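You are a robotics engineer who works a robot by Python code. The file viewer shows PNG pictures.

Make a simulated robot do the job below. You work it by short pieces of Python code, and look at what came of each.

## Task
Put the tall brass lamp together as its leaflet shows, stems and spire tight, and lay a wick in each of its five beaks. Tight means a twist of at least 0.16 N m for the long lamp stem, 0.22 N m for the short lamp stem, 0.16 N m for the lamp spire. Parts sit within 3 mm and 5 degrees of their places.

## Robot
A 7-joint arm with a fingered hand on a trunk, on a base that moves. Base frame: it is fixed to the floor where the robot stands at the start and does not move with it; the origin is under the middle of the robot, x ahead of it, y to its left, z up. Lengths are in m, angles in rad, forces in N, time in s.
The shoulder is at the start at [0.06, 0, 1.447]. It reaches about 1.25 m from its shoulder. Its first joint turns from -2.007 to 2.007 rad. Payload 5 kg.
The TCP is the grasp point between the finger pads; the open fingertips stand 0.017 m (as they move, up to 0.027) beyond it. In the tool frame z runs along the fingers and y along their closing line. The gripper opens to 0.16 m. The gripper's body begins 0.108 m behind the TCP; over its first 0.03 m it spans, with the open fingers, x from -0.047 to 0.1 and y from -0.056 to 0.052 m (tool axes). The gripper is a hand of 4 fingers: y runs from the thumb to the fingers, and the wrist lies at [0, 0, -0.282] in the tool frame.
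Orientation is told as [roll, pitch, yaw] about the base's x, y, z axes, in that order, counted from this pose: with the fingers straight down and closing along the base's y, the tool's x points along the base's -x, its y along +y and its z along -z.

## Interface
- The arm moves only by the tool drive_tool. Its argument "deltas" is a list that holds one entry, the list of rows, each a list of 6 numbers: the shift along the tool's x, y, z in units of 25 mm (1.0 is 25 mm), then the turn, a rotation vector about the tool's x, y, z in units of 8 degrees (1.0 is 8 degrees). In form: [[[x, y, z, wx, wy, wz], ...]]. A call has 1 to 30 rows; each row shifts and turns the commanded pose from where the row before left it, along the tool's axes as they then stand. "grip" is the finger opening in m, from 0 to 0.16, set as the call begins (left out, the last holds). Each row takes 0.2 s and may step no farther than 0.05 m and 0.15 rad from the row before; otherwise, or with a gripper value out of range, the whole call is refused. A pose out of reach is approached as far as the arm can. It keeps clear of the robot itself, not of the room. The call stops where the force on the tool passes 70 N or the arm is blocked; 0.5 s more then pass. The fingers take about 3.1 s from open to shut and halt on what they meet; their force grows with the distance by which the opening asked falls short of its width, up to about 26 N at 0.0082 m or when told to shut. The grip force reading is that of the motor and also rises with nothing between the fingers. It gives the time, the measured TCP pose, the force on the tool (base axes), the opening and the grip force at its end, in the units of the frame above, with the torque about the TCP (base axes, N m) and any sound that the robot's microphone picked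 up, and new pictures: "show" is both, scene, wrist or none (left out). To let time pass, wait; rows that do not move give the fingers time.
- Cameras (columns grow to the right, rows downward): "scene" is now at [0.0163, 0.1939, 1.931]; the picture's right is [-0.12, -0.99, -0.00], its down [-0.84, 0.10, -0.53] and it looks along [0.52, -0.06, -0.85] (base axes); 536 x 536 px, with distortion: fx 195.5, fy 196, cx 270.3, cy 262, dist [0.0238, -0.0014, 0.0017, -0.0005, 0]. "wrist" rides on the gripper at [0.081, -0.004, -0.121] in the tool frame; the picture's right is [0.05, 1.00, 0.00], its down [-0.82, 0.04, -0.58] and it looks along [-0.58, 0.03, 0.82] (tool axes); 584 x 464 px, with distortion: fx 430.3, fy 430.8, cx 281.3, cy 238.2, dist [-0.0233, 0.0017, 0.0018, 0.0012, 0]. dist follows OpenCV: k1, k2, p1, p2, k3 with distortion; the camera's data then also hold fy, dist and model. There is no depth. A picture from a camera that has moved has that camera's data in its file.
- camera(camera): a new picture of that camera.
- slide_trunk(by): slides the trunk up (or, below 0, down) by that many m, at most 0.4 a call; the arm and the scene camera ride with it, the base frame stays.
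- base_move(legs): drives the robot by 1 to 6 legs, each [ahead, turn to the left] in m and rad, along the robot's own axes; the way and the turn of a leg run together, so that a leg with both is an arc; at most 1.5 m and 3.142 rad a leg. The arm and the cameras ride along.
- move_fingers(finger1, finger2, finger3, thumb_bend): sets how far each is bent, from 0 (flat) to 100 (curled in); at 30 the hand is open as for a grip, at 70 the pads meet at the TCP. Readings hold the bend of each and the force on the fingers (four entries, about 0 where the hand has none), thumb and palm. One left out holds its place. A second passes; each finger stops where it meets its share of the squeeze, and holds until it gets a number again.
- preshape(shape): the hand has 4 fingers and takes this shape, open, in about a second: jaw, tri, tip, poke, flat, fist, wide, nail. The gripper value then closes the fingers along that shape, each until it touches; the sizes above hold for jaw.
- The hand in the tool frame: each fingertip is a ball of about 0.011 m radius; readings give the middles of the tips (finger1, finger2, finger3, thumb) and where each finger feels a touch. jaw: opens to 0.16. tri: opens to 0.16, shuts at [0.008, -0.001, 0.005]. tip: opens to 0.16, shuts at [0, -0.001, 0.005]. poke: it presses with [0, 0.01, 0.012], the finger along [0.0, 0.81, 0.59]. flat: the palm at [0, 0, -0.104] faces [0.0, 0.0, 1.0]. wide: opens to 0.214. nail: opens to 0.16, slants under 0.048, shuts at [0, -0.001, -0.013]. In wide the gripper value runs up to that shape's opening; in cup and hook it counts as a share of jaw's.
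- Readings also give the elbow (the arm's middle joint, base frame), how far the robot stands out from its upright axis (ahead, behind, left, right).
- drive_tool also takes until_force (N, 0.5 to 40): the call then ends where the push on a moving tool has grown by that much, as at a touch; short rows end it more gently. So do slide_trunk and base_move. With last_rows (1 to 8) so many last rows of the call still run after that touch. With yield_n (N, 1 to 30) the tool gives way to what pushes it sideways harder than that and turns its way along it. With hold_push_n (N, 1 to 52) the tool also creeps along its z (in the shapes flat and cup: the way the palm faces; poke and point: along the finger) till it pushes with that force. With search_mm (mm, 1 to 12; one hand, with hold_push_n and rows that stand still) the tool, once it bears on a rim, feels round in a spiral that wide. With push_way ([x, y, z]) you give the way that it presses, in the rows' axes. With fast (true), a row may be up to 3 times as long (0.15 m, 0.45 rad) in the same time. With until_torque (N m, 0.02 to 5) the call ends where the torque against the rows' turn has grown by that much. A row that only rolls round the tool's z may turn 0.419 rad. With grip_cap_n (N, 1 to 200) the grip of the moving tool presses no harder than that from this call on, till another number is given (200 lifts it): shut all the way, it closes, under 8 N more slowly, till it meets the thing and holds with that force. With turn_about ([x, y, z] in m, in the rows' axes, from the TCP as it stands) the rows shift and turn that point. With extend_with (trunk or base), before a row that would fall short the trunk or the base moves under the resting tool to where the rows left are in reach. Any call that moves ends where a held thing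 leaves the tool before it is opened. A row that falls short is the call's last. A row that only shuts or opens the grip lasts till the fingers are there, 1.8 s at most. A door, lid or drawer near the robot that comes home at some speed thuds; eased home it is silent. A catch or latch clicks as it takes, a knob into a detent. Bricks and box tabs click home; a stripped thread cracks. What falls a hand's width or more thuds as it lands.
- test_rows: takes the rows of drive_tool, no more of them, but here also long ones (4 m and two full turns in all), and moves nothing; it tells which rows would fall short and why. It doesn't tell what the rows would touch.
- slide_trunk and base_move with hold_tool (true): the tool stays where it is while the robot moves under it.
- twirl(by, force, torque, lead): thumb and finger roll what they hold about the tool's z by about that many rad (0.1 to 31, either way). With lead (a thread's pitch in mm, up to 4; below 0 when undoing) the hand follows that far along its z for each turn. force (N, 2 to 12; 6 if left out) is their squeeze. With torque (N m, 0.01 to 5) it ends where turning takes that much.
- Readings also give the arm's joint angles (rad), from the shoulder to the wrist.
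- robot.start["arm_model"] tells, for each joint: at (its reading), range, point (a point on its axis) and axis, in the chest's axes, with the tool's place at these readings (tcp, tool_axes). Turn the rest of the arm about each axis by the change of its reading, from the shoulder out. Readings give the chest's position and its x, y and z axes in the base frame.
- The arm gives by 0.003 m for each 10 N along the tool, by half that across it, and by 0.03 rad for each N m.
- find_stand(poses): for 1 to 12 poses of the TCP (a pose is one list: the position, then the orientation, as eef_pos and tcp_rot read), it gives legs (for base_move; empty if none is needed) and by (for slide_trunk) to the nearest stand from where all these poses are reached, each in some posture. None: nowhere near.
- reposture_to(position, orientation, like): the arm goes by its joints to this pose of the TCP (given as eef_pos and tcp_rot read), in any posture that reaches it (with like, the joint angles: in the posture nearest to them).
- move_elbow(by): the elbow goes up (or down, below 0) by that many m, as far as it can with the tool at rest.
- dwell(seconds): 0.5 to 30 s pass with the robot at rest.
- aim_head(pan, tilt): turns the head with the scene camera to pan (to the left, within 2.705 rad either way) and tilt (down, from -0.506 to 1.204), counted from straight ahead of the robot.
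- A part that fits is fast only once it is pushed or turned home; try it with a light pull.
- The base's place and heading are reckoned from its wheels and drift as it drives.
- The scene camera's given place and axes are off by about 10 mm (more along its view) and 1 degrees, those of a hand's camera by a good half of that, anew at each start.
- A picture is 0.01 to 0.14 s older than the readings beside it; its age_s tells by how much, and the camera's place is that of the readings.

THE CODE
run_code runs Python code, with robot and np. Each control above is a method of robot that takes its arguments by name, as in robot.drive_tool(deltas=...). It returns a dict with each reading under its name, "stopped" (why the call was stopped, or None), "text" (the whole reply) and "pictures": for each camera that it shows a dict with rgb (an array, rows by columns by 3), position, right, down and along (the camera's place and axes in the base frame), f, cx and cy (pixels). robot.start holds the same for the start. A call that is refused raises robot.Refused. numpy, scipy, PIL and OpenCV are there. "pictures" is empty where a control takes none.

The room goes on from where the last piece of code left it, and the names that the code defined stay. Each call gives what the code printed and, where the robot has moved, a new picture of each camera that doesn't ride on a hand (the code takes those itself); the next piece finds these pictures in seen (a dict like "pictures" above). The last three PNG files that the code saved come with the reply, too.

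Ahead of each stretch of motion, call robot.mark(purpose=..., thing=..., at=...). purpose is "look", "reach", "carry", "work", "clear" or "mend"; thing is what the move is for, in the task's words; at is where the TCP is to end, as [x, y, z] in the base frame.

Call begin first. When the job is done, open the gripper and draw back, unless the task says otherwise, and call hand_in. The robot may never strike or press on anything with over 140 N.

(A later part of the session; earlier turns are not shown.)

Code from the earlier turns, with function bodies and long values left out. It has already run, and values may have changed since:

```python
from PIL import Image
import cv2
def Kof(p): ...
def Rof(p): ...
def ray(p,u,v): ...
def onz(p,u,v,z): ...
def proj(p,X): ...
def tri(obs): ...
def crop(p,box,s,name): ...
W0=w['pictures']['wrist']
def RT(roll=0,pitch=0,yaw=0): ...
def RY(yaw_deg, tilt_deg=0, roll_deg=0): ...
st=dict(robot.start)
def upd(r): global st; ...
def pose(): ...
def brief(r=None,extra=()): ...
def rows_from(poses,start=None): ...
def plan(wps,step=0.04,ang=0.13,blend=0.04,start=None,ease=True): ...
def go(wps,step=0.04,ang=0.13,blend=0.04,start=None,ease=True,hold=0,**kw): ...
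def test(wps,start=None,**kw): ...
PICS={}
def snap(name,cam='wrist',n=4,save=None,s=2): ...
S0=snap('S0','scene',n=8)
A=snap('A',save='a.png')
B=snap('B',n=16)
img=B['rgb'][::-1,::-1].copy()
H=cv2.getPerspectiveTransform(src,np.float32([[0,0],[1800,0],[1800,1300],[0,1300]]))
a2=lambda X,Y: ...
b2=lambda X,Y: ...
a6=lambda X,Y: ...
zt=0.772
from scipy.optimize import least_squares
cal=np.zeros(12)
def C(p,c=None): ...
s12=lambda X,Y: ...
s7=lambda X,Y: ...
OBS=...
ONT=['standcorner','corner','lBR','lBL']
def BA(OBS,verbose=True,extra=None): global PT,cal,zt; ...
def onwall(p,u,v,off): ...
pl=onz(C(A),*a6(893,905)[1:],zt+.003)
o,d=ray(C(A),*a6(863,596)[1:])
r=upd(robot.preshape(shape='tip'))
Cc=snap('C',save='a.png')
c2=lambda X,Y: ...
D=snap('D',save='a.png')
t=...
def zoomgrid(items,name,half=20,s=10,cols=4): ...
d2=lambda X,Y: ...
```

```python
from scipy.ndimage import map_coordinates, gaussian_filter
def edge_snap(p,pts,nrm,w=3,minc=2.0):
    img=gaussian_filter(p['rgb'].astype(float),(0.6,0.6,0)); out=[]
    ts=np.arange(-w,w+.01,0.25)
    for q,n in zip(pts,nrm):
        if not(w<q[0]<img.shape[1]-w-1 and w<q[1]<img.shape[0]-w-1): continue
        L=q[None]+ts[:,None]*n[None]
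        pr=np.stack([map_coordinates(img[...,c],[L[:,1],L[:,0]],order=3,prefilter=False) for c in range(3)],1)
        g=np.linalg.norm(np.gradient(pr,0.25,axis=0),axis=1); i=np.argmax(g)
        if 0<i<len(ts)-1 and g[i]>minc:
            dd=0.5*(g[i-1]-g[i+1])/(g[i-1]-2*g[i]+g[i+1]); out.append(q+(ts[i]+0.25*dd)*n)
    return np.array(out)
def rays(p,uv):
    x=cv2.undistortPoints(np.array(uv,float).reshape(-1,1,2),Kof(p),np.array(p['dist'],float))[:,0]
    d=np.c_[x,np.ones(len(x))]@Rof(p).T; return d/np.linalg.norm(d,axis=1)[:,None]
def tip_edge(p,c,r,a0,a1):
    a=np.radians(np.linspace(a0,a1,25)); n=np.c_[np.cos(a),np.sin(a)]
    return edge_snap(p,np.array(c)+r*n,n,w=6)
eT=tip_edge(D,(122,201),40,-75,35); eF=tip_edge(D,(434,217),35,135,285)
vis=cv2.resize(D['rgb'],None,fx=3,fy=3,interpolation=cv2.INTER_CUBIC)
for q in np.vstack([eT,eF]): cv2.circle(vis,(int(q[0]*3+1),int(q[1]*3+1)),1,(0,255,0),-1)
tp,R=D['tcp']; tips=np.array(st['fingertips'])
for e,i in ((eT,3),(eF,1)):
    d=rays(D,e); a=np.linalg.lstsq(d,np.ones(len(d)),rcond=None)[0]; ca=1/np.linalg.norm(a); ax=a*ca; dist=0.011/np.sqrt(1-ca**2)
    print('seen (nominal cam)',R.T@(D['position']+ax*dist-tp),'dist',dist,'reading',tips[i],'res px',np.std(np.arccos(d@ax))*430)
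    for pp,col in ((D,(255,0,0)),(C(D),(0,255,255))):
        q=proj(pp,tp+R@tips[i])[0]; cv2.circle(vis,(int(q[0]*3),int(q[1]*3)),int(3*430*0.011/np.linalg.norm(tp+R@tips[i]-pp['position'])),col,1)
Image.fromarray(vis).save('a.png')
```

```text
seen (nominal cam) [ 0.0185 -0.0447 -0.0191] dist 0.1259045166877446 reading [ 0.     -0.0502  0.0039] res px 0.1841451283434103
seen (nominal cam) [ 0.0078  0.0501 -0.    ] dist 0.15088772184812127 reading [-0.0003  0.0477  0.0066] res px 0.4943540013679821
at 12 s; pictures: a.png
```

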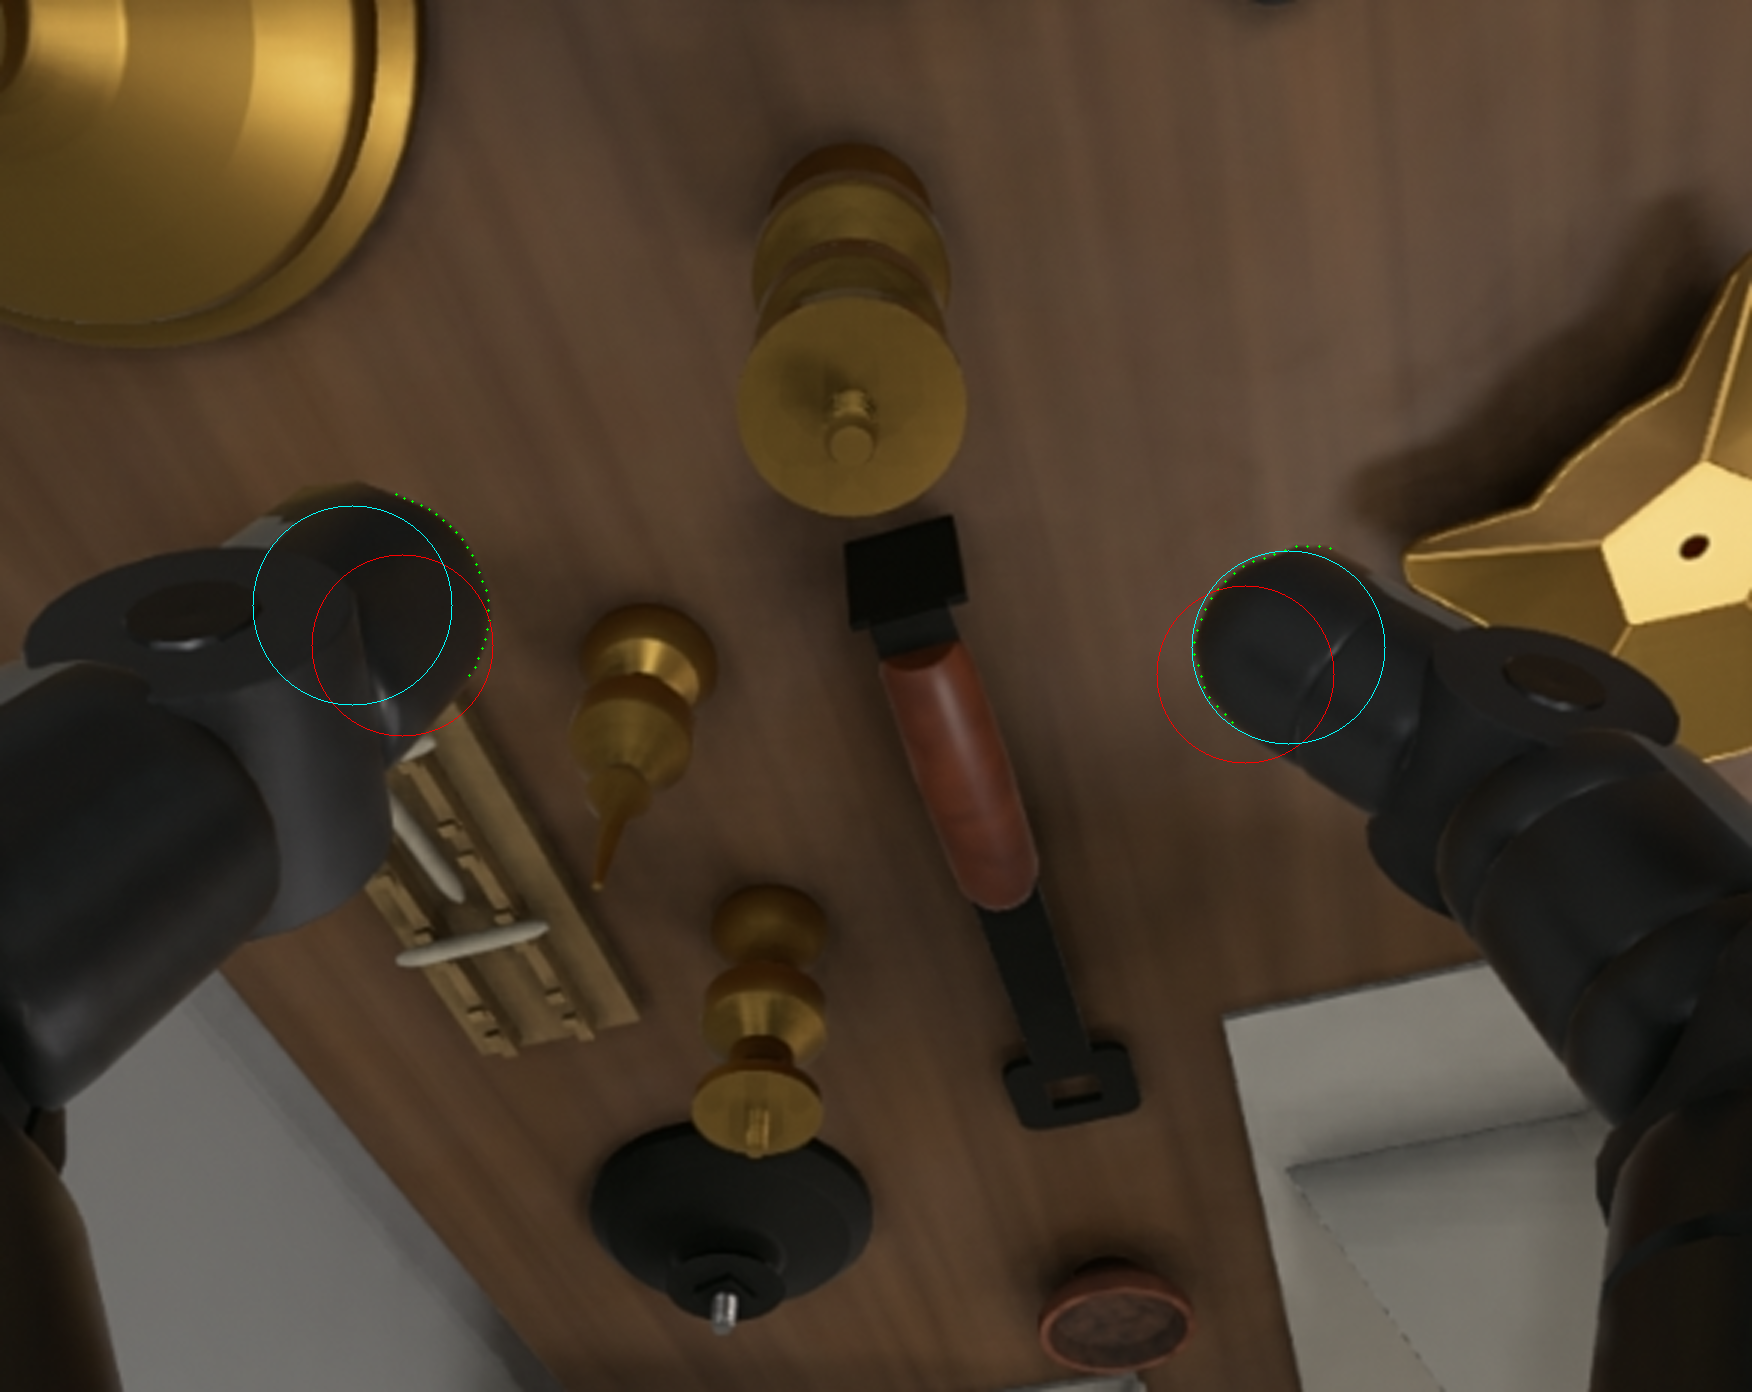

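```python
def adj(n,i,du,dv):
    p,u,v=OBS[n][i]; OBS[n][i]=(p,u+du,v+dv)
adj('hole',0,.2,.3);adj('hole',1,-.5,-.2);adj('hole',2,-.2,.5)
adj('standcorner',0,-1,0);adj('standcorner',1,-1,.2);adj('standcorner',3,.5,.8);adj('standcorner',4,.2,1.8)
adj('longstud',0,.3,0);adj('longstud',1,-.3,1.2);adj('longstud',2,.2,1.0)
adj('bstud',0,.8,4);adj('bstud',1,-1,2.5);adj('bstud',3,-.5,.5)
CAMOFF=np.array([0.0808,-0.0038,-0.1208])
CIRC={}; TIPS=[(D,eT,np.array([0,-0.0503,0.0038]),3),(D,eF,np.array([0,0.0477,0.006]),1)]
def circ_pts(c,a): return np.c_[c[0]+c[3]*np.cos(a),c[1]+c[3]*np.sin(a),np.full(len(a),c[2])]
def circ_edges(p,c,a0=0,a1=360,n=48,w=3,minc=2.0):
    a=np.radians(np.linspace(a0,a1,n,endpoint=False)); q=proj(C(p),circ_pts(c,a)); q2=proj(C(p),circ_pts(c,a+.01)); t=q2-q; t/=np.linalg.norm(t,axis=1)[:,None]
    return edge_snap(p,q,np.c_[t[:,1],-t[:,0]],w,minc)
def circ_res(pc,e,c):
    d=rays(pc,e); o=pc['position']; t=(c[2]-o[2])/d[:,2]; X=o+d*t[:,None]
    v=X[:,:2]-c[:2]; r=np.linalg.norm(v,axis=1); u=v/r[:,None]
    tg=np.c_[-u[:,1],u[:,0],np.zeros(len(u))]; n=np.cross(d,tg); n/=np.linalg.norm(n,axis=1)[:,None]
    return (r-c[3])*np.abs((n[:,:2]*u).sum(1))/t*pc['f']
def BA2(verbose=False):
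    global cal,PT,zt
    names=list(OBS); cn=list(CIRC); X0=np.array([tri([(C(p),u,v) for p,u,v in OBS[n]])[0] for n in names])
    def res(x):
        c=x[:12]; z=x[12]; rt=x[13]; X=x[14:14+3*len(names)].reshape(-1,3); Y=x[14+3*len(names):].reshape(-1,4); out=[]; cache={}
        def g(p):
            if id(p) not in cache: cache[id(p)]=C(p,c)
            return cache[id(p)]
        for n,Xi in zip(names,X):
            for p,u,v in OBS[n]: out+=list((proj(g(p),Xi)[0]-(u,v))/(0.5 if p['f']<300 else 0.7))
            if n in ONT: out.append((Xi[2]-z)/0.002)
        for n,Yi in zip(cn,Y):
            for p,e in CIRC[n]['e']: out+=list(circ_res(g(p),e,Yi)/1.2)
        for p,e,tip,i in TIPS:
            pc=g(p); R=p['tcp'][1]; t=p['position']-R@CAMOFF; v=t+R@tip-pc['position']; d=rays(pc,e)
            out+=list((np.linalg.norm(np.cross(d,v),axis=1)-(rt if i==3 else 0.011))/0.002)
        out+=[(rt-0.013)/0.0007]+list(c[:3]/[.005,.005,.009])+list(c[3:6]/.008)+list(c[6:9]/[.008,.008,.015])+list(c[9:]/.012)
        return np.array(out)
    s=least_squares(res,np.concatenate([cal,[zt,0.013],X0.ravel()]+[CIRC[n]['c'] for n in cn]),loss='soft_l1',f_scale=1.5,x_scale=0.01)
    cal=s.x[:12]; zt=s.x[12]; PT=dict(zip(names,s.x[14:14+3*len(names)].reshape(-1,3)))
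    cov=np.linalg.inv(s.jac.T@s.jac); print('cal',cal,'zt',zt,'rt',s.x[13]); print('sd',np.sqrt(np.diag(cov))[:13])
    for n,Y in zip(cn,s.x[14+3*len(names):].reshape(-1,4)):
        CIRC[n]['c']=Y; print(n,Y,[round(float(np.median(np.abs(circ_res(C(p),e,Y)))),2) for p,e in CIRC[n]['e']])
    if verbose:
        for n in names: print(n,PT[n],[np.round(proj(C(p),PT[n])[0]-(u,v),1).tolist() for p,u,v in OBS[n]])
c=np.array([*PT['longtop'],0.0175]); CIRC['longtop']=dict(c=c,e=[(p,circ_edges(p,c,w=3)) for p in (A,Cc,D)])
BA2(True)
def draw(p,circs=(),pts=(),box=None,s=3,name=None,gam=0.75):
    box=box or (0,0,p['rgb'].shape[1],p['rgb'].shape[0])
    M=np.array([[s,0,(-box[0]+.5)*s-.5],[0,s,(-box[1]+.5)*s-.5]],float)
    t=cv2.warpAffine(p['rgb'],M,(int((box[2]-box[0])*s),int((box[3]-box[1])*s)),flags=cv2.INTER_CUBIC)
    t=np.clip((t/255.)**gam*270,0,255).astype(np.uint8)
    f=lambda q:(np.c_[q,np.ones(len(q))]@M.T)
    for c in circs:
        for q in f(proj(C(p),circ_pts(c,np.linspace(0,6.283,72)))): cv2.circle(t,(int(round(q[0])),int(round(q[1]))),1,(0,255,255),-1)
    if len(pts):
        for q in f(proj(C(p),np.array(pts))): cv2.drawMarker(t,(int(round(q[0])),int(round(q[1]))),(255,0,0),cv2.MARKER_CROSS,12,1)
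    if name: Image.fromarray(t).save(name)
    return t
def side(ims,name):
    h=max(i.shape[0] for i in ims); Image.fromarray(np.hstack([np.pad(i,((0,h-i.shape[0]),(0,4),(0,0))) for i in ims])).save(name)
c=CIRC['longtop']['c']
side([draw(A,[c],box=(285,200,345,290),s=10),draw(Cc,[c],box=(180,110,260,225),s=8),draw(D,[c],box=(235,40,335,180),s=6.5)],'a.png')
side([draw(A,box=(160,235,285,335),s=7),draw(Cc,box=(105,200,230,325),s=7)],'b.png')
side([draw(A,box=(335,260,455,345),s=8),draw(D,box=(180,190,290,395),s=6)],'c.png')
```

```text
cal [-0.0006  0.0028  0.0161  0.0067  0.0027 -0.008  -0.0061 -0.0021  0.02    0.0028 -0.0116  0.0065] zt 0.739116281648556 rt 0.013207697653680467
sd [0.0003 0.0005 0.001  0.0011 0.0011 0.001  0.0068 0.0068 0.0045 0.005  0.0051 0.0036 0.0024]
longtop [0.6764 0.1299 0.8448 0.0168] [0.14, 0.09, 0.26]
hole [0.5261 0.2877 0.7432] [[-0.6, -0.1], [0.2, 0.1], [0.1, 0.2]]
t1 [0.583  0.3371 0.7577] [[-0.2, -0.6], [-0.1, 1.1], [0.5, 1.0]]
t2 [0.4938 0.3565 0.7579] [[-0.0, -0.2], [0.0, 0.2], [0.3, -0.2]]
t3 [0.5924 0.2523 0.7614] [[0.1, 0.4], [0.0, -0.4], [-0.2, 0.1]]
t4 [0.5064 0.2066 0.7775] [[-0.0, -0.0], [-0.1, -0.1]]
t5 [0.4503 0.2802 0.7561] [[-0.0, -0.1], [-0.2, -0.2]]
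standcorner [0.68   0.3998 0.7414] [[-0.6, 0.2], [0.0, -0.4], [0.1, -0.2], [0.5, -0.5], [-0.5, 0.0]]
corner [ 0.8959 -0.1258  0.7365] [[-0.4, -0.3], [0.4, 0.3], [-0.0, -0.1], [-0.0, 0.2]]
bstud [0.87   0.4192 0.7855] [[-0.3, -0.3], [0.1, -0.0], [0.0, -0.4], [0.0, 0.3]]
drip [0.4685 0.0909 0.7487] [[0.0, 0.0], [0.1, 0.0]]
coal [0.5803 0.1164 0.7434] [[-0.2, 0.2], [-0.0, 0.2], [0.1, -0.1]]
resin [0.9147 0.2016 0.7527] [[0.1, -0.6], [-0.0, 0.3], [0.0, 0.5]]
lTL [0.701  0.8188 1.0044] [[0.1, -0.0], [0.1, -0.1]]
lTR [0.6429 0.4088 1.0012] [[-0.1, -0.1], [-0.3, -0.0]]
lBR [0.4945 0.4312 0.7392] [[0.1, -0.0], [0.2, -0.2]]
lBL [0.5601 0.8492 0.7391] [[0.1, -0.1], [0.0, -0.2]]
l2TR [0.9194 0.5642 1.0055] [[-0.2, -0.1], [-0.4, 0.1]]
rackNR [0.8131 0.1355 0.7474] [[-0.0, -0.1], [-0.3, 0.2], [-0.1, 0.1]]
rackFR [0.8666 0.1267 0.7483] [[0.1, -0.4], [0.1, 0.5], [0.0, 0.4]]
longtop [0.6761 0.1299 0.8443] [[0.2, -0.3], [-0.1, 0.2]]
longstud [0.6763 0.1299 0.8577] [[0.1, 0.0], [0.1, 0.2], [0.1, -0.2]]
ashhole [0.6231 0.0207 0.7418] [[0.0, -0.0], [-0.0, 0.0]]
spiretip [0.7705 0.2031 0.8285] [[-0.0, -0.7], [0.0, 0.4], [0.1, 0.1]]
rackNL [0.8407 0.3108 0.7491] [[0.2, 0.4], [0.1, -0.2]]
at 12 s; pictures: a.png, b.png, c.png
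```

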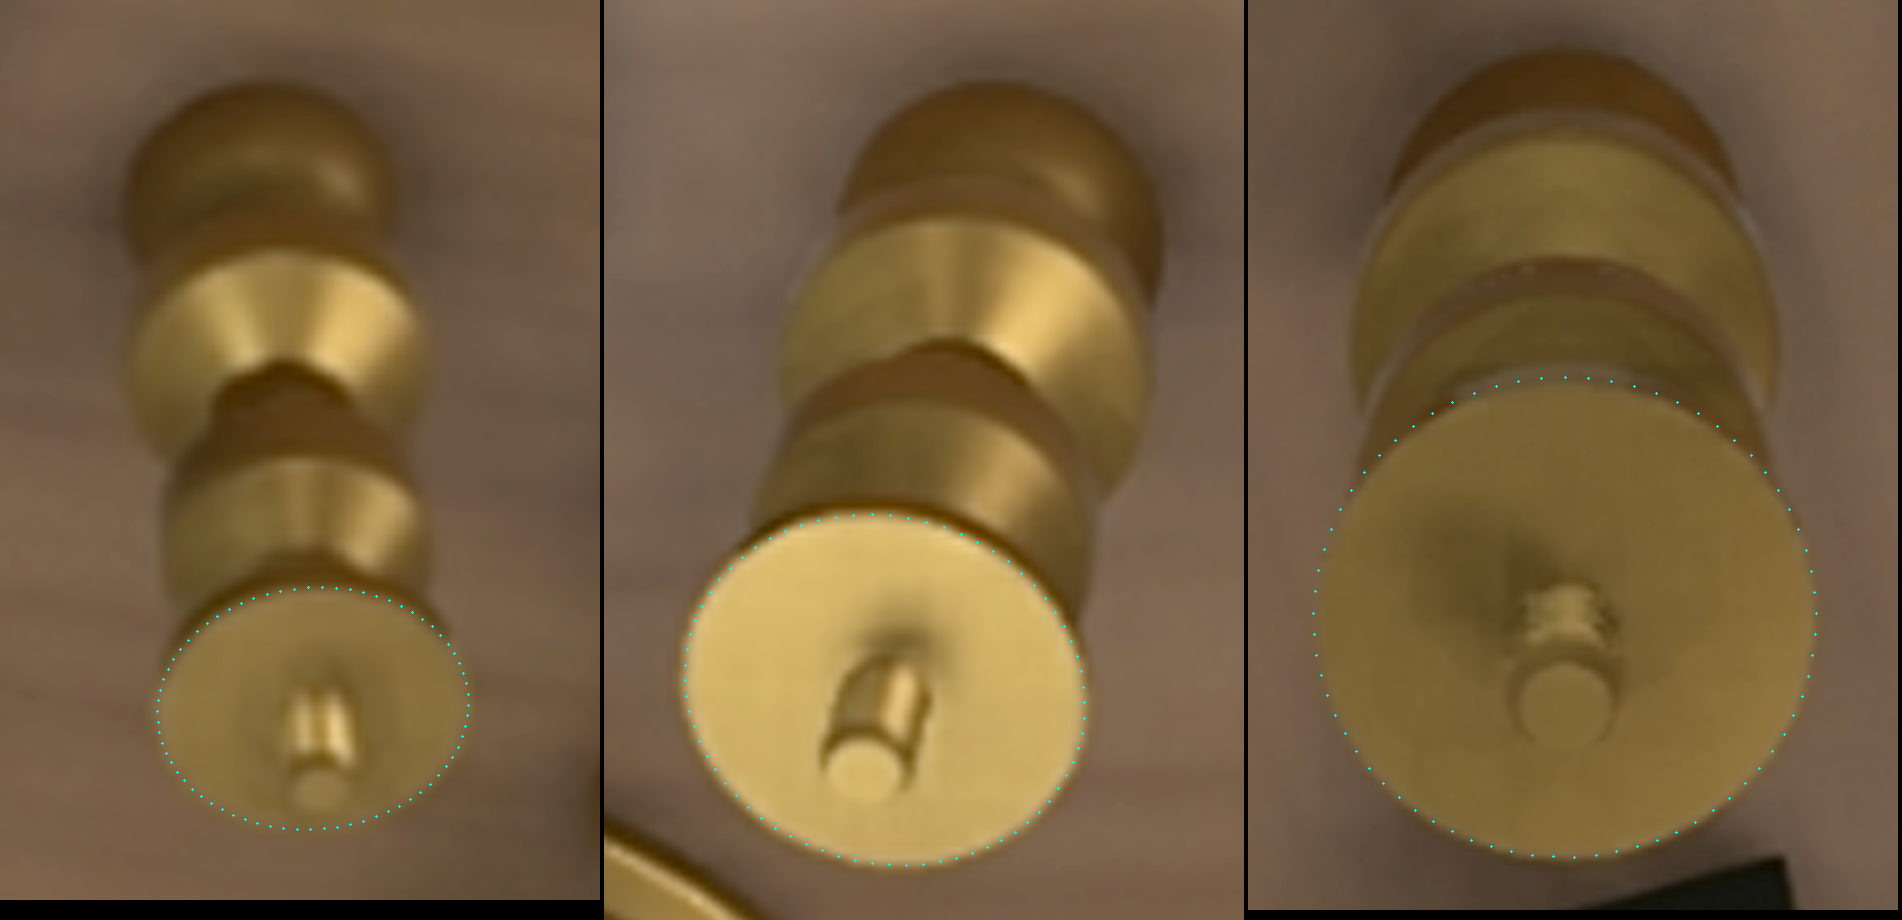

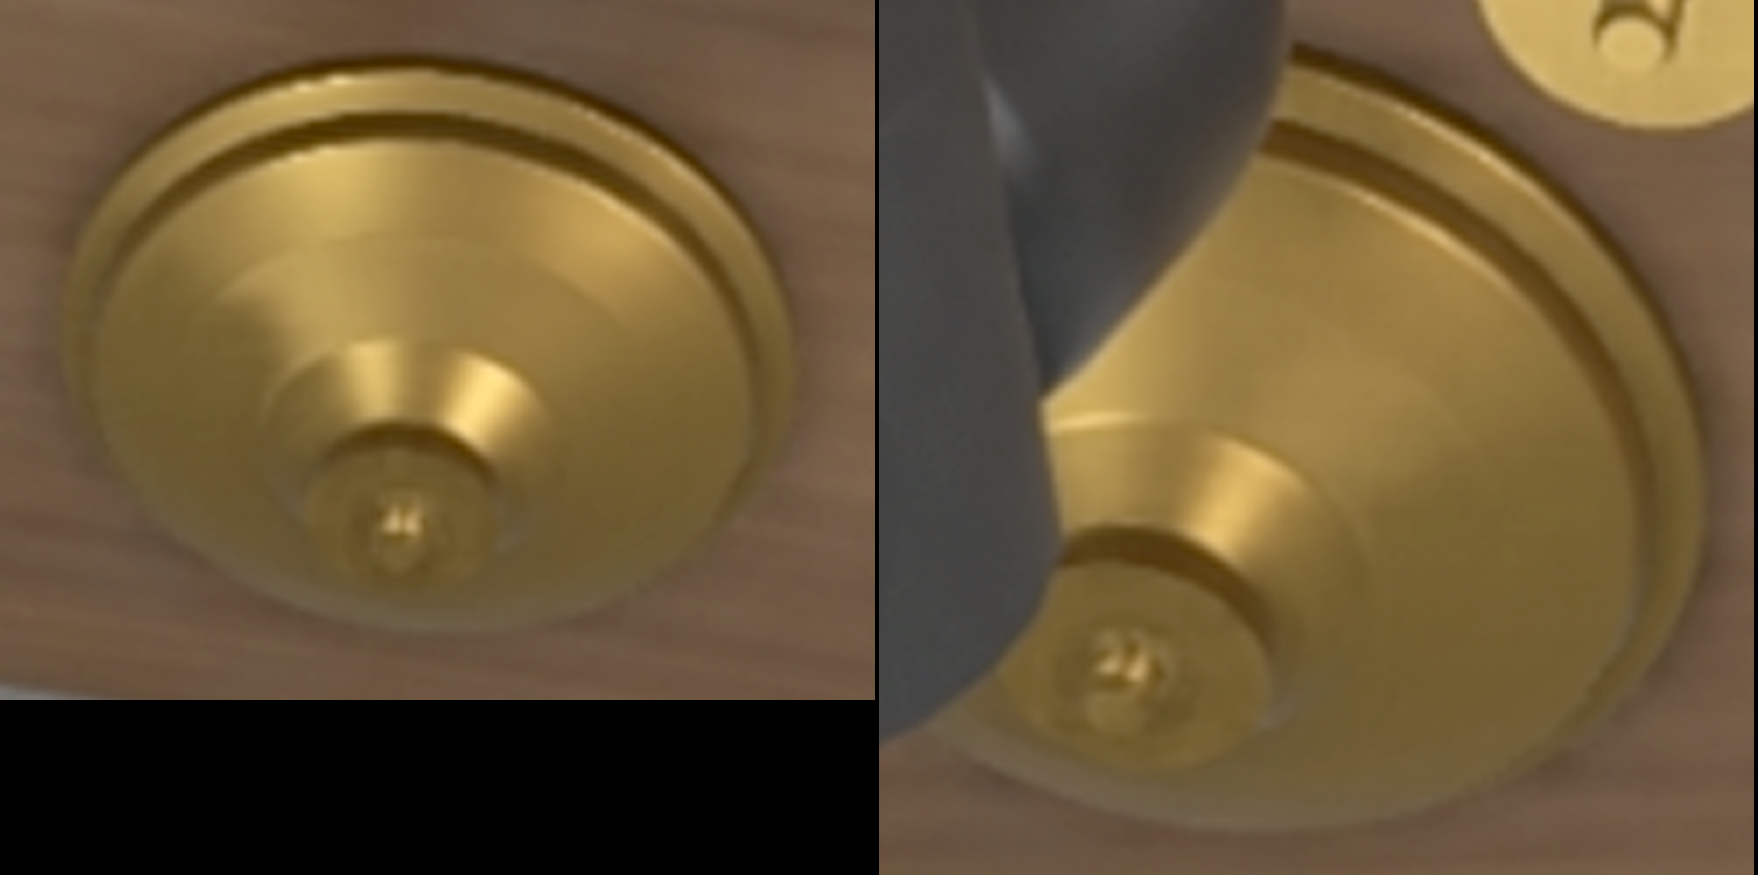

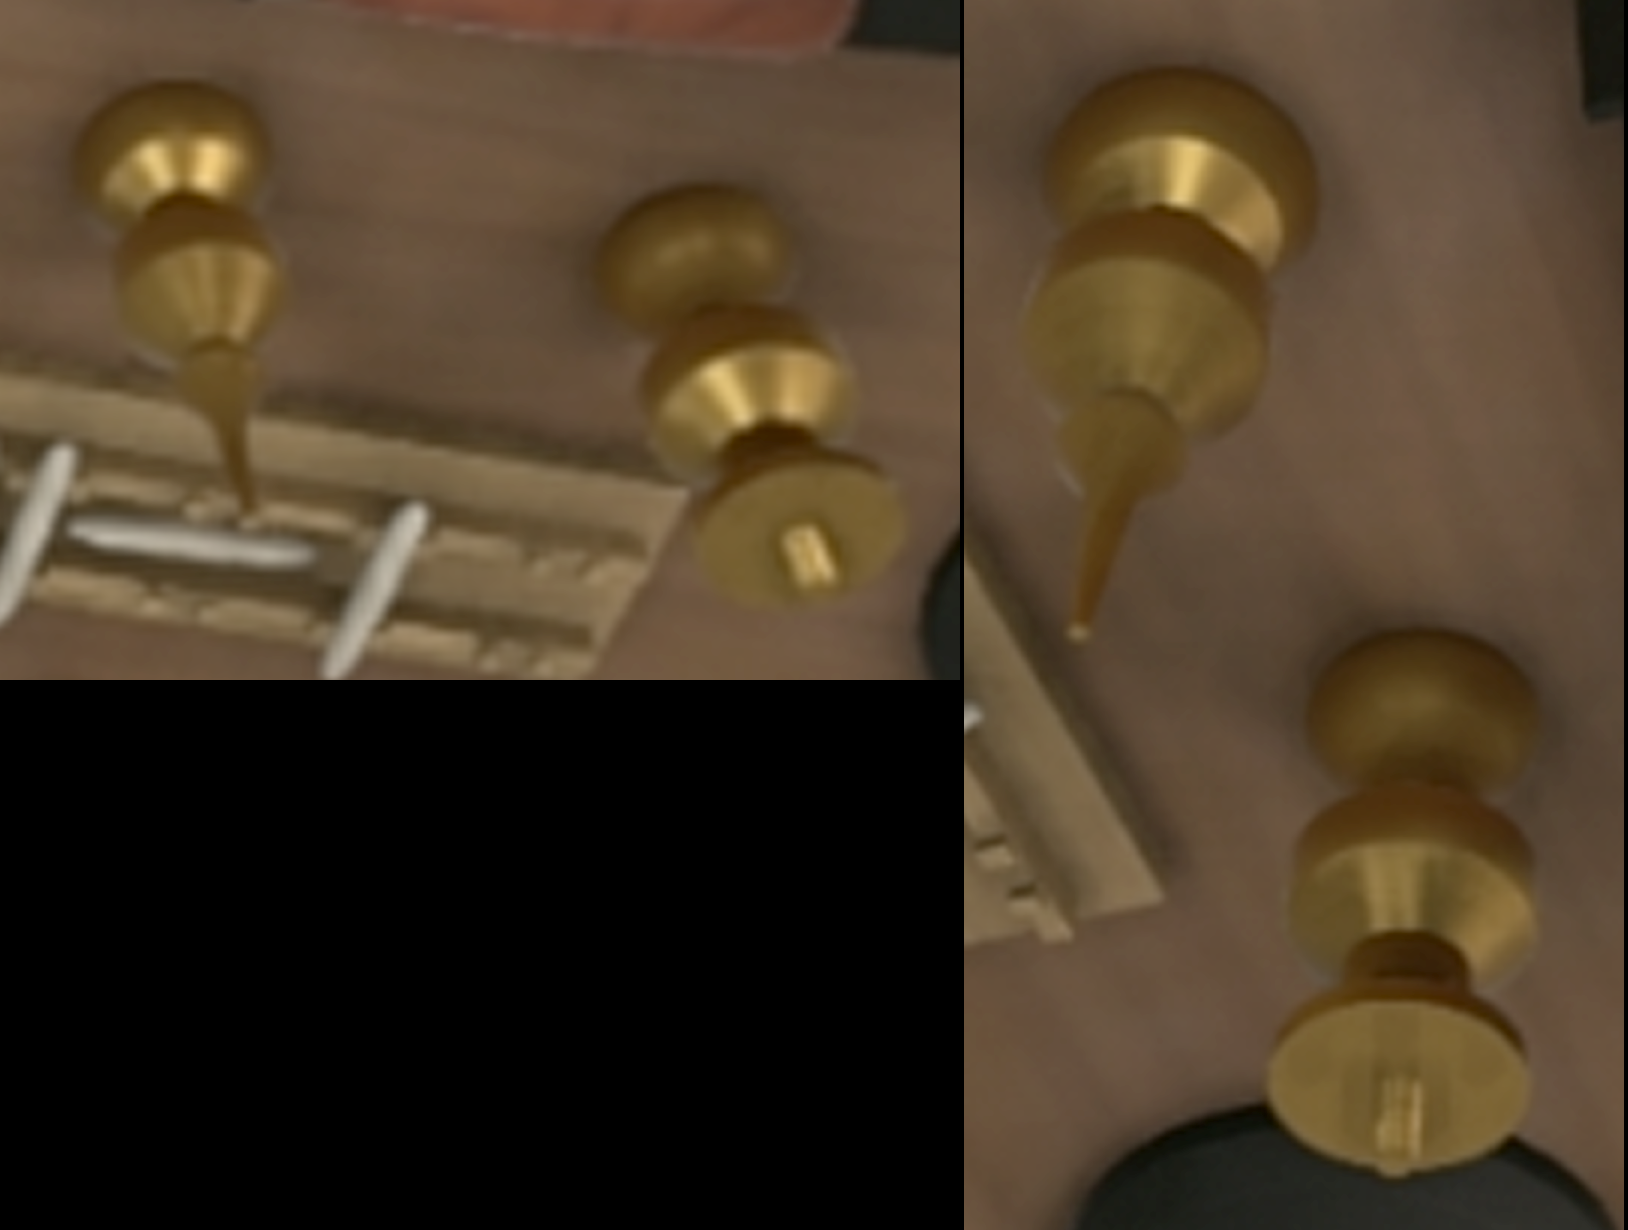

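```python
def fitc(obs,c0,fix=None,snap_it=None):
    fix=fix or {}
    free=[i for i in range(4) if i not in fix]
    def full(x):
        c=np.array(c0,float); c[free]=x
        for i,v in fix.items(): c[i]=v
        return c
    f=lambda x:np.concatenate([circ_res(C(p),np.array(e,float),full(x)) for p,e in obs])
    s=least_squares(f,np.array(c0,float)[free],loss='soft_l1',f_scale=.4,x_scale=.01)
    return full(s.x),float(np.median(np.abs(s.fun)))
def cp(box,s,x0=0): return lambda L:[((X-x0+.5)/s-.5+box[0],(Y+.5)/s-.5+box[1]) for X,Y in L]
la=cp((285,200),10); lc=cp((180,110),8,604); ld=cp((235,40),6.5,1248)
LX,LY=CIRC['longtop']['c'][:2]; fx={0:LX,1:LY}
print('long foot',fitc([(A,la([(123,200),(170,112),(260,80),(350,108),(400,190)])),(Cc,lc([(840,200),(900,108),(1000,78),(1110,130),(1163,240)])),(D,ld([(1395,180),(1470,80),(1565,48),(1670,90),(1740,195)]))],[LX,LY,.74,.017],fx))
print('long bulb1',fitc([(A,la([(130,360),(180,280),(275,252),(370,275),(428,350)])),(Cc,lc([(785,360),(850,250),(965,218),(1090,265),(1147,380)])),(D,ld([(1352,340),(1420,190),(1565,132),(1710,195),(1778,340)]))],[LX,LY,.78,.017],fx))
print('long bulb2',fitc([(A,la([(165,545),(215,478),(295,455),(380,475),(430,545)])),(Cc,lc([(765,510),(830,425),(930,398),(1040,440),(1092,550)])),(D,ld([(1450,335),(1565,295),(1680,335)]))],[LX,LY,.81,.015],fx))
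ba=cp((160,235),7); bc=cp((105,200),7,879)
cb,e=fitc([(A,ba([(95,365),(150,235),(280,155),(410,140),(560,165),(700,260),(755,390)])),(Cc,bc([(1270,160),(1420,225),(1560,355),(1635,520)]))],[.797,.01,.752,.06]); print('base step',cb,e)
for _ in range(2):
    cb,e=fitc([(A,circ_edges(A,cb,95,255,w=2)),(Cc,circ_edges(Cc,cb,100,165,w=2)),(D,circ_edges(D,cb,70,170,w=3))],cb); print(cb,e)
ct,e=fitc([(A,ba([(305,510),(340,460),(400,447),(470,470),(497,530),(400,593)])),(Cc,bc([(1060,568),(1130,562),(1220,600),(1268,690),(1230,755),(1150,772),(1050,735)]))],[.797,.01,.78,.017]); print('base top',ct,e)
print('base stud top',tri([(C(A),*ba([(400,552)])[0]),(C(Cc),*bc([(1113,708)])[0])]))
sa=cp((335,260),8); sd=cp((180,190),6,964)
cs,e=fitc([(A,sa([(697,540),(730,485),(800,462),(870,475),(905,520),(870,580),(790,603),(720,590)])),(D,sd([(1268,1080),(1310,1020),(1400,998),(1490,1025),(1530,1085),(1480,1150),(1320,1148)]))],[.79,.30,.81,.017]); print('short top',cs,e)
fx={0:cs[0],1:cs[1]}
print('short bulb',fitc([(A,sa([(650,425),(690,378),(760,360),(830,375),(852,405)])),(D,sd([(1292,915),(1335,860),(1410,840),(1490,862),(1535,925)]))],[0,0,.78,.016],fx))
print('short foot',fitc([(A,sa([(595,270),(630,210),(710,182),(780,215)])),(D,sd([(1310,715),(1345,655),(1425,630),(1505,660),(1540,720)]))],[0,0,.74,.016],fx))
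cp_,e=fitc([(A,sa([(72,165),(110,103),(180,80),(245,103),(272,160)])),(D,sd([(1045,175),(1090,95),(1180,66),(1275,105),(1318,200)]))],[.77,.203,.74,.016]);print('spire foot',cp_,e)
fx={0:cp_[0],1:cp_[1]}
print('spire bulb',fitc([(A,sa([(118,295),(150,255),(205,243),(260,258),(283,295)])),(D,sd([(1030,330),(1075,275),(1150,258),(1230,290),(1268,350)]))],[0,0,.78,.013],fx))
print('spire knob',fitc([(A,sa([(180,375),(215,347),(260,375)])),(D,sd([(1058,440),(1120,395),(1185,450)]))],[0,0,.79,.006],fx))
side([draw(A,[cb,ct],box=(160,235,285,335),s=5),draw(Cc,[cb,ct],box=(105,200,230,325),s=5),draw(D,[cb,ct],box=(0,0,150,125),s=4)],'b.png')
Image.fromarray(cv2.warpPerspective(img,np.array([[4,0,-2900],[0,4,-800],[0,0,1]])@H,(1400,700),flags=cv2.INTER_CUBIC)).save('a.png')
side([draw(B,box=(0,160,70,260),s=9)[::-1,::-1]],'c.png')
```

```text
long foot (array([0.6764, 0.1299, 0.7416, 0.0173]), 0.3255493955826328)
long bulb1 (array([0.6764, 0.1299, 0.7819, 0.0181]), 0.1618059146883677)
long bulb2 (array([0.6764, 0.1299, 0.8175, 0.0146]), 0.34068725068414635)
base step [0.7903 0.0144 0.7616 0.0654] 0.25651848458129944
[0.795  0.0137 0.7561 0.066 ] 0.1328731976745355
[0.7954 0.0136 0.7558 0.0661] 0.1735063431773648
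base top [0.7944 0.0132 0.79   0.019 ] 0.25991361624482756
base stud top (array([0.7928, 0.0139, 0.7998]), [0.00018169384152425495, 0.00018169384152435914])
short top [0.7887 0.3005 0.8094 0.0168] 0.19449346893328287
short bulb (array([0.7887, 0.3005, 0.7828, 0.0166]), 0.4728244587259389)
short foot (array([0.7887, 0.3005, 0.7422, 0.0172]), 0.17980912049020417)
spire foot [0.7717 0.2033 0.7424 0.0176] 0.12148964666845466
spire bulb (array([0.7717, 0.2033, 0.7787, 0.0135]), 0.3762815690806558)
spire knob (array([0.7717, 0.2033, 0.7966, 0.0069]), 0.1954006601691583)
at 12 s; pictures: b.png, a.png, c.png
```

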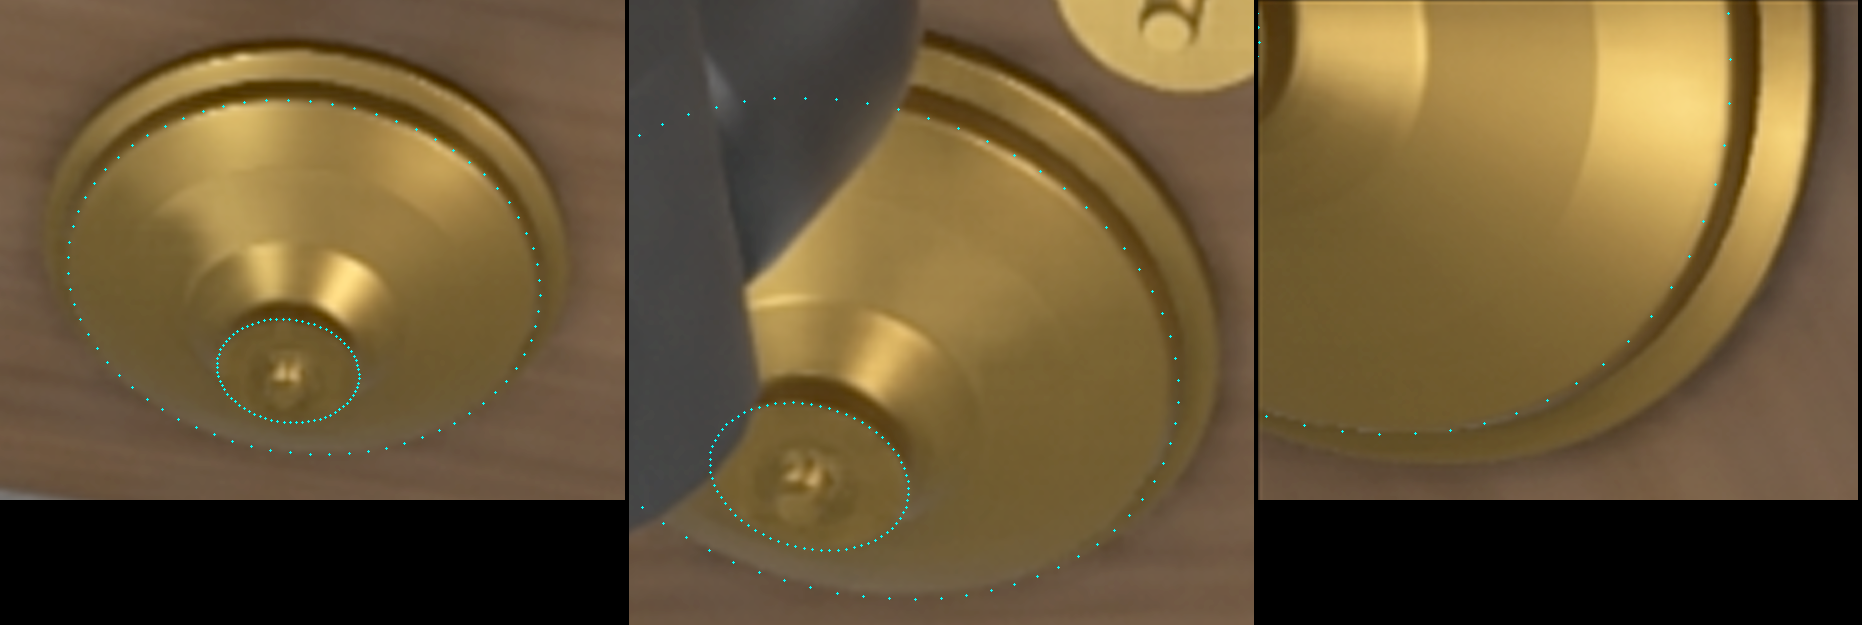

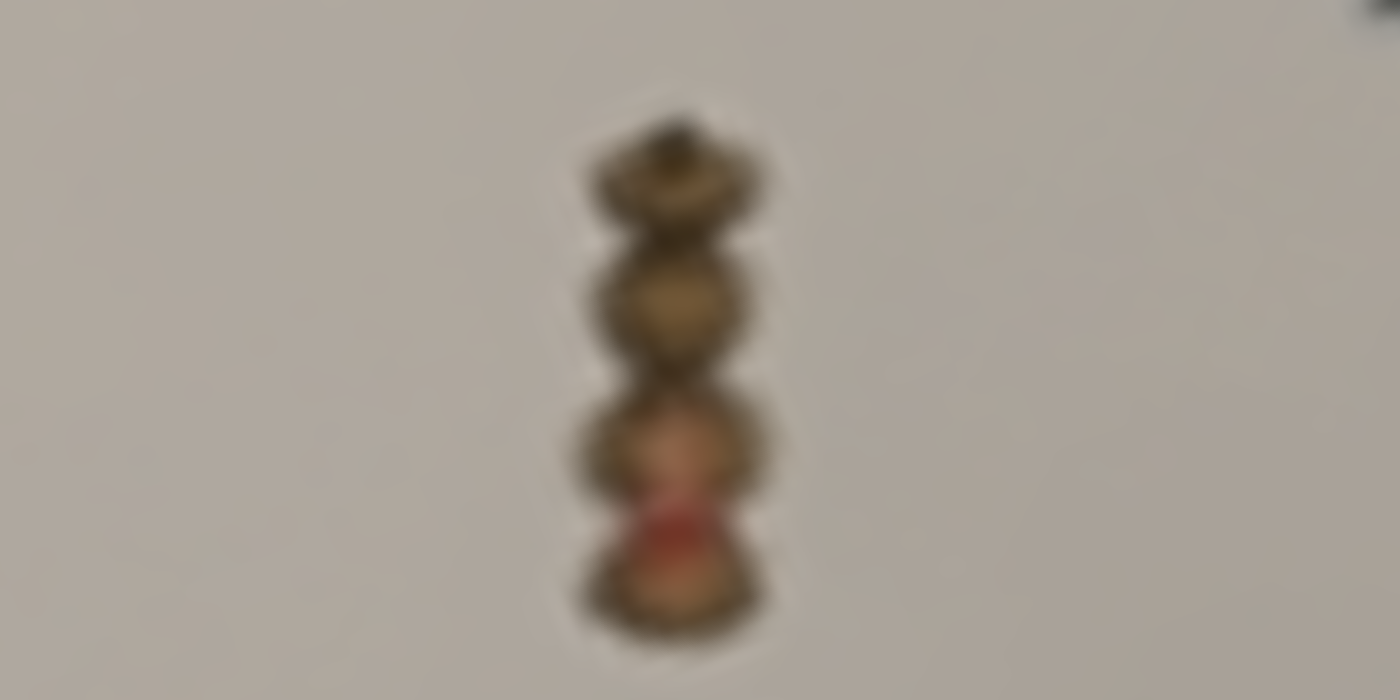

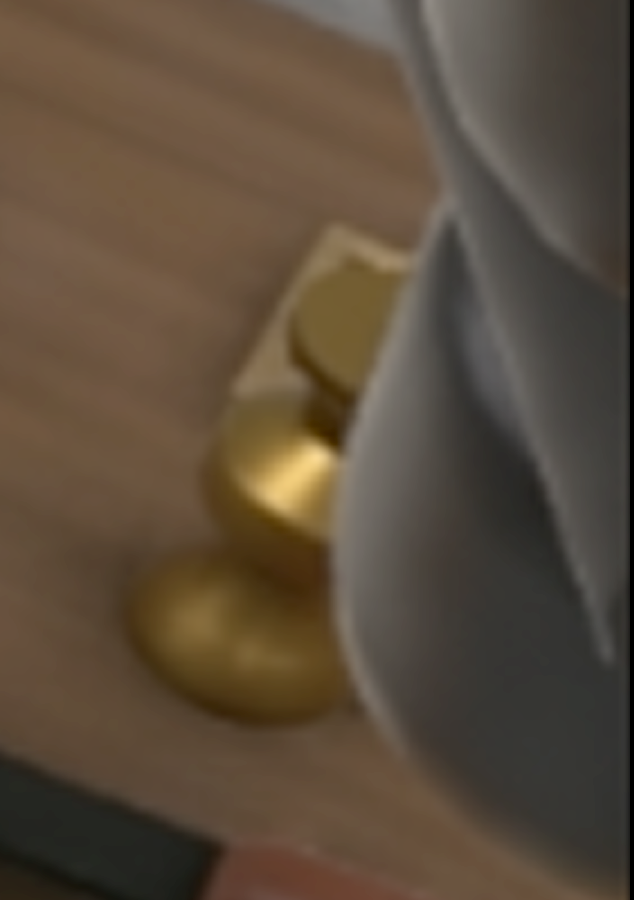

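```python
def sync():
    p=robot.camera(camera='wrist')['pictures']['wrist']; return p
robot.mark(purpose='reach',thing='long lamp stem',at=[LX,LY,0.834])
go([((LX,LY,0.834),RY(60))],step=0.025,grip=0.05)
E=snap('E'); print(st['fingertips'])
c=CIRC['longtop']['c']; ce,e=fitc([(E,circ_edges(E,c,w=5))],c,{3:c[3]}); print(ce,e)
draw(E,[c],s=2,name='a.png');
fl=np.array([onz(C(p),u,v,0) for p,u,v in [a2(0,210),a2(286,267),(W0,0,67),(W0,350,141),(W0,460,164)]]); k=np.polyfit(fl[:,1],fl[:,0],1); print('baseboard',k)
for off in (0,0.012):
    j=onwall(S0,252.9,191.7,off); print(off,j,'front',onz(C(S0),250.9,199.3,j[2]),onz(C(S0),300,200.3,j[2]),'frame',onz(C(S0),300,182,j[2]))
```

```text
stopped None | time_s 13.9 | eef_pos [0.6775, 0.1304, 0.8361] | tcp_rot [0.001, 0.001, 1.051] | ft_force [-0.6, 0.3, 0.0] | ft_torque [0.01, 0.03, -0.01] | width 0.0494 | finger_force 0.0 | joint angles [-0.098, 1.271, 0.138, 1.66, -0.571, 0.251, -1.927] | 
[[0.03, 0.1251, -0.0153], [0.0008, 0.0351, 0.0049], [-0.03, 0.125, -0.0148], [-0.0001, -0.0384, 0.004]]
[0.675  0.1274 0.8501 0.0168] 0.9710161182363332
baseboard [0.1593 0.9228]
0 [0.954 0.196 1.192] front [0.8929 0.2114 1.192 ] [ 0.8492 -0.0517  1.192 ] frame [ 1.0019 -0.0824  1.192 ]
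0.012 [0.966  0.196  1.1826] front [0.9041 0.2116 1.1826] [ 0.8598 -0.055   1.1826] frame [ 1.0146 -0.086   1.1826]
at 14 s; pictures: scene, a.png
```

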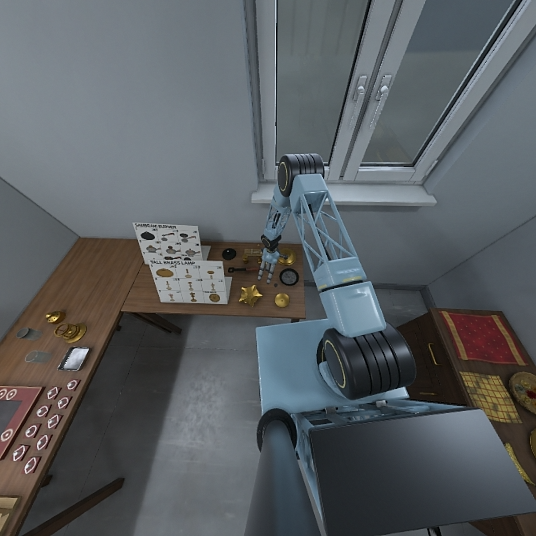

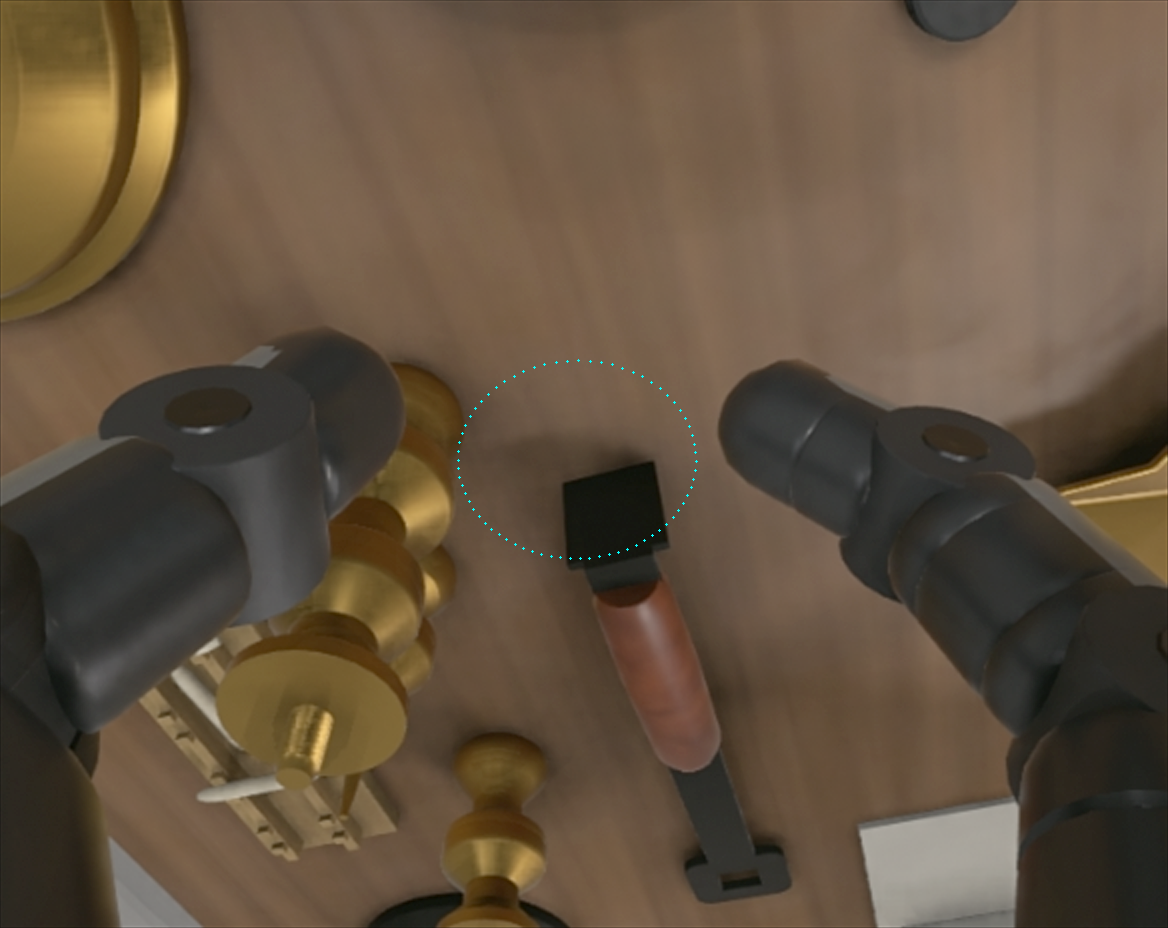

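```python
E=snap('E')
e2=lambda L:[(X/2-.5,Y/2-.5) for X,Y in L]
c0,e=fitc([(E,e2([(217,705),(250,663),(312,649),(380,672),(407,720),(375,766),(260,758)]))],[.72,.15,.8448,.0168],{3:.0168}); print(c0,e)
c1,e=fitc([(E,circ_edges(E,c0,w=2))],c0,{3:.0168}); print(c1,e)
c2_,e=fitc([(E,circ_edges(E,c0,w=2))],c0,{2:.8448}); print(c2_,e)
x,y=c2_[:2]
draw(E,[c2_,[x,y,.7405,.0173],[x,y,.7819,.0181],[x,y,.8175,.0146],cb,[*cs[:2],.741,.0172],[*cp_[:2],.741,.0176]],[PT['spiretip'],PT['standcorner'],PT['coal'],PT['rackNL'],[x,y,.8577]],s=2.5,name='a.png')
S1=snap('S1','scene'); side([draw(S0,box=(220,235,310,320),s=9),draw(S1,box=(220,235,310,320),s=9)],'b.png')
print(st['text'])
```

```text
[0.7415 0.1569 0.8451 0.0168] 0.25523491346336236
[0.7421 0.1572 0.8449 0.0168] 0.10448320552592504
[0.7422 0.1573 0.8448 0.0168] 0.10448320156806065
time_s: 13.9
eef_pos: [0.6775, 0.1304, 0.8361]
tcp_rot: [0.001, 0.001, 1.051]
ft_force: [-0.6, 0.3, 0.0]
ft_torque: [0.01, 0.03, -0.01]
width: 0.0494
finger_force: 0.0
shape: tip
bend: [1.0, 58.0, 1.0, 57.0]
finger forces: [0.0, 0.0, 0.0, 0.0, 0.0, 0.1]
fingertips: [[0.03, 0.1251, -0.0153], [0.0008, 0.0351, 0.0049], [-0.03, 0.125, -0.0148], [-0.0001, -0.0384, 0.004]]
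joint angles: [-0.098, 1.271, 0.138, 1.66, -0.571, 0.251, -1.927]
elbow: [0.5485, 0.054, 1.5553]
joints allow a turn about the tool's z of: [6.283, -1.571]
trunk travel left (down, up): [-0.802, 0.188]
robot x, y, heading: [-0.0014, 0.0033, -0.001]
stands out: [0.76, 0.31, 0.35, 0.35]
chest position: [0.0002, 0.0001, 1.4486]
chest axes: [[1.0, 0.0, -0.0003], [0.0, 1.0, -0.0002], [0.0003, 0.0002, 1.0]]
head pan, tilt: [-0.12, 1.014]
at 14 s; pictures: a.png, b.png
```

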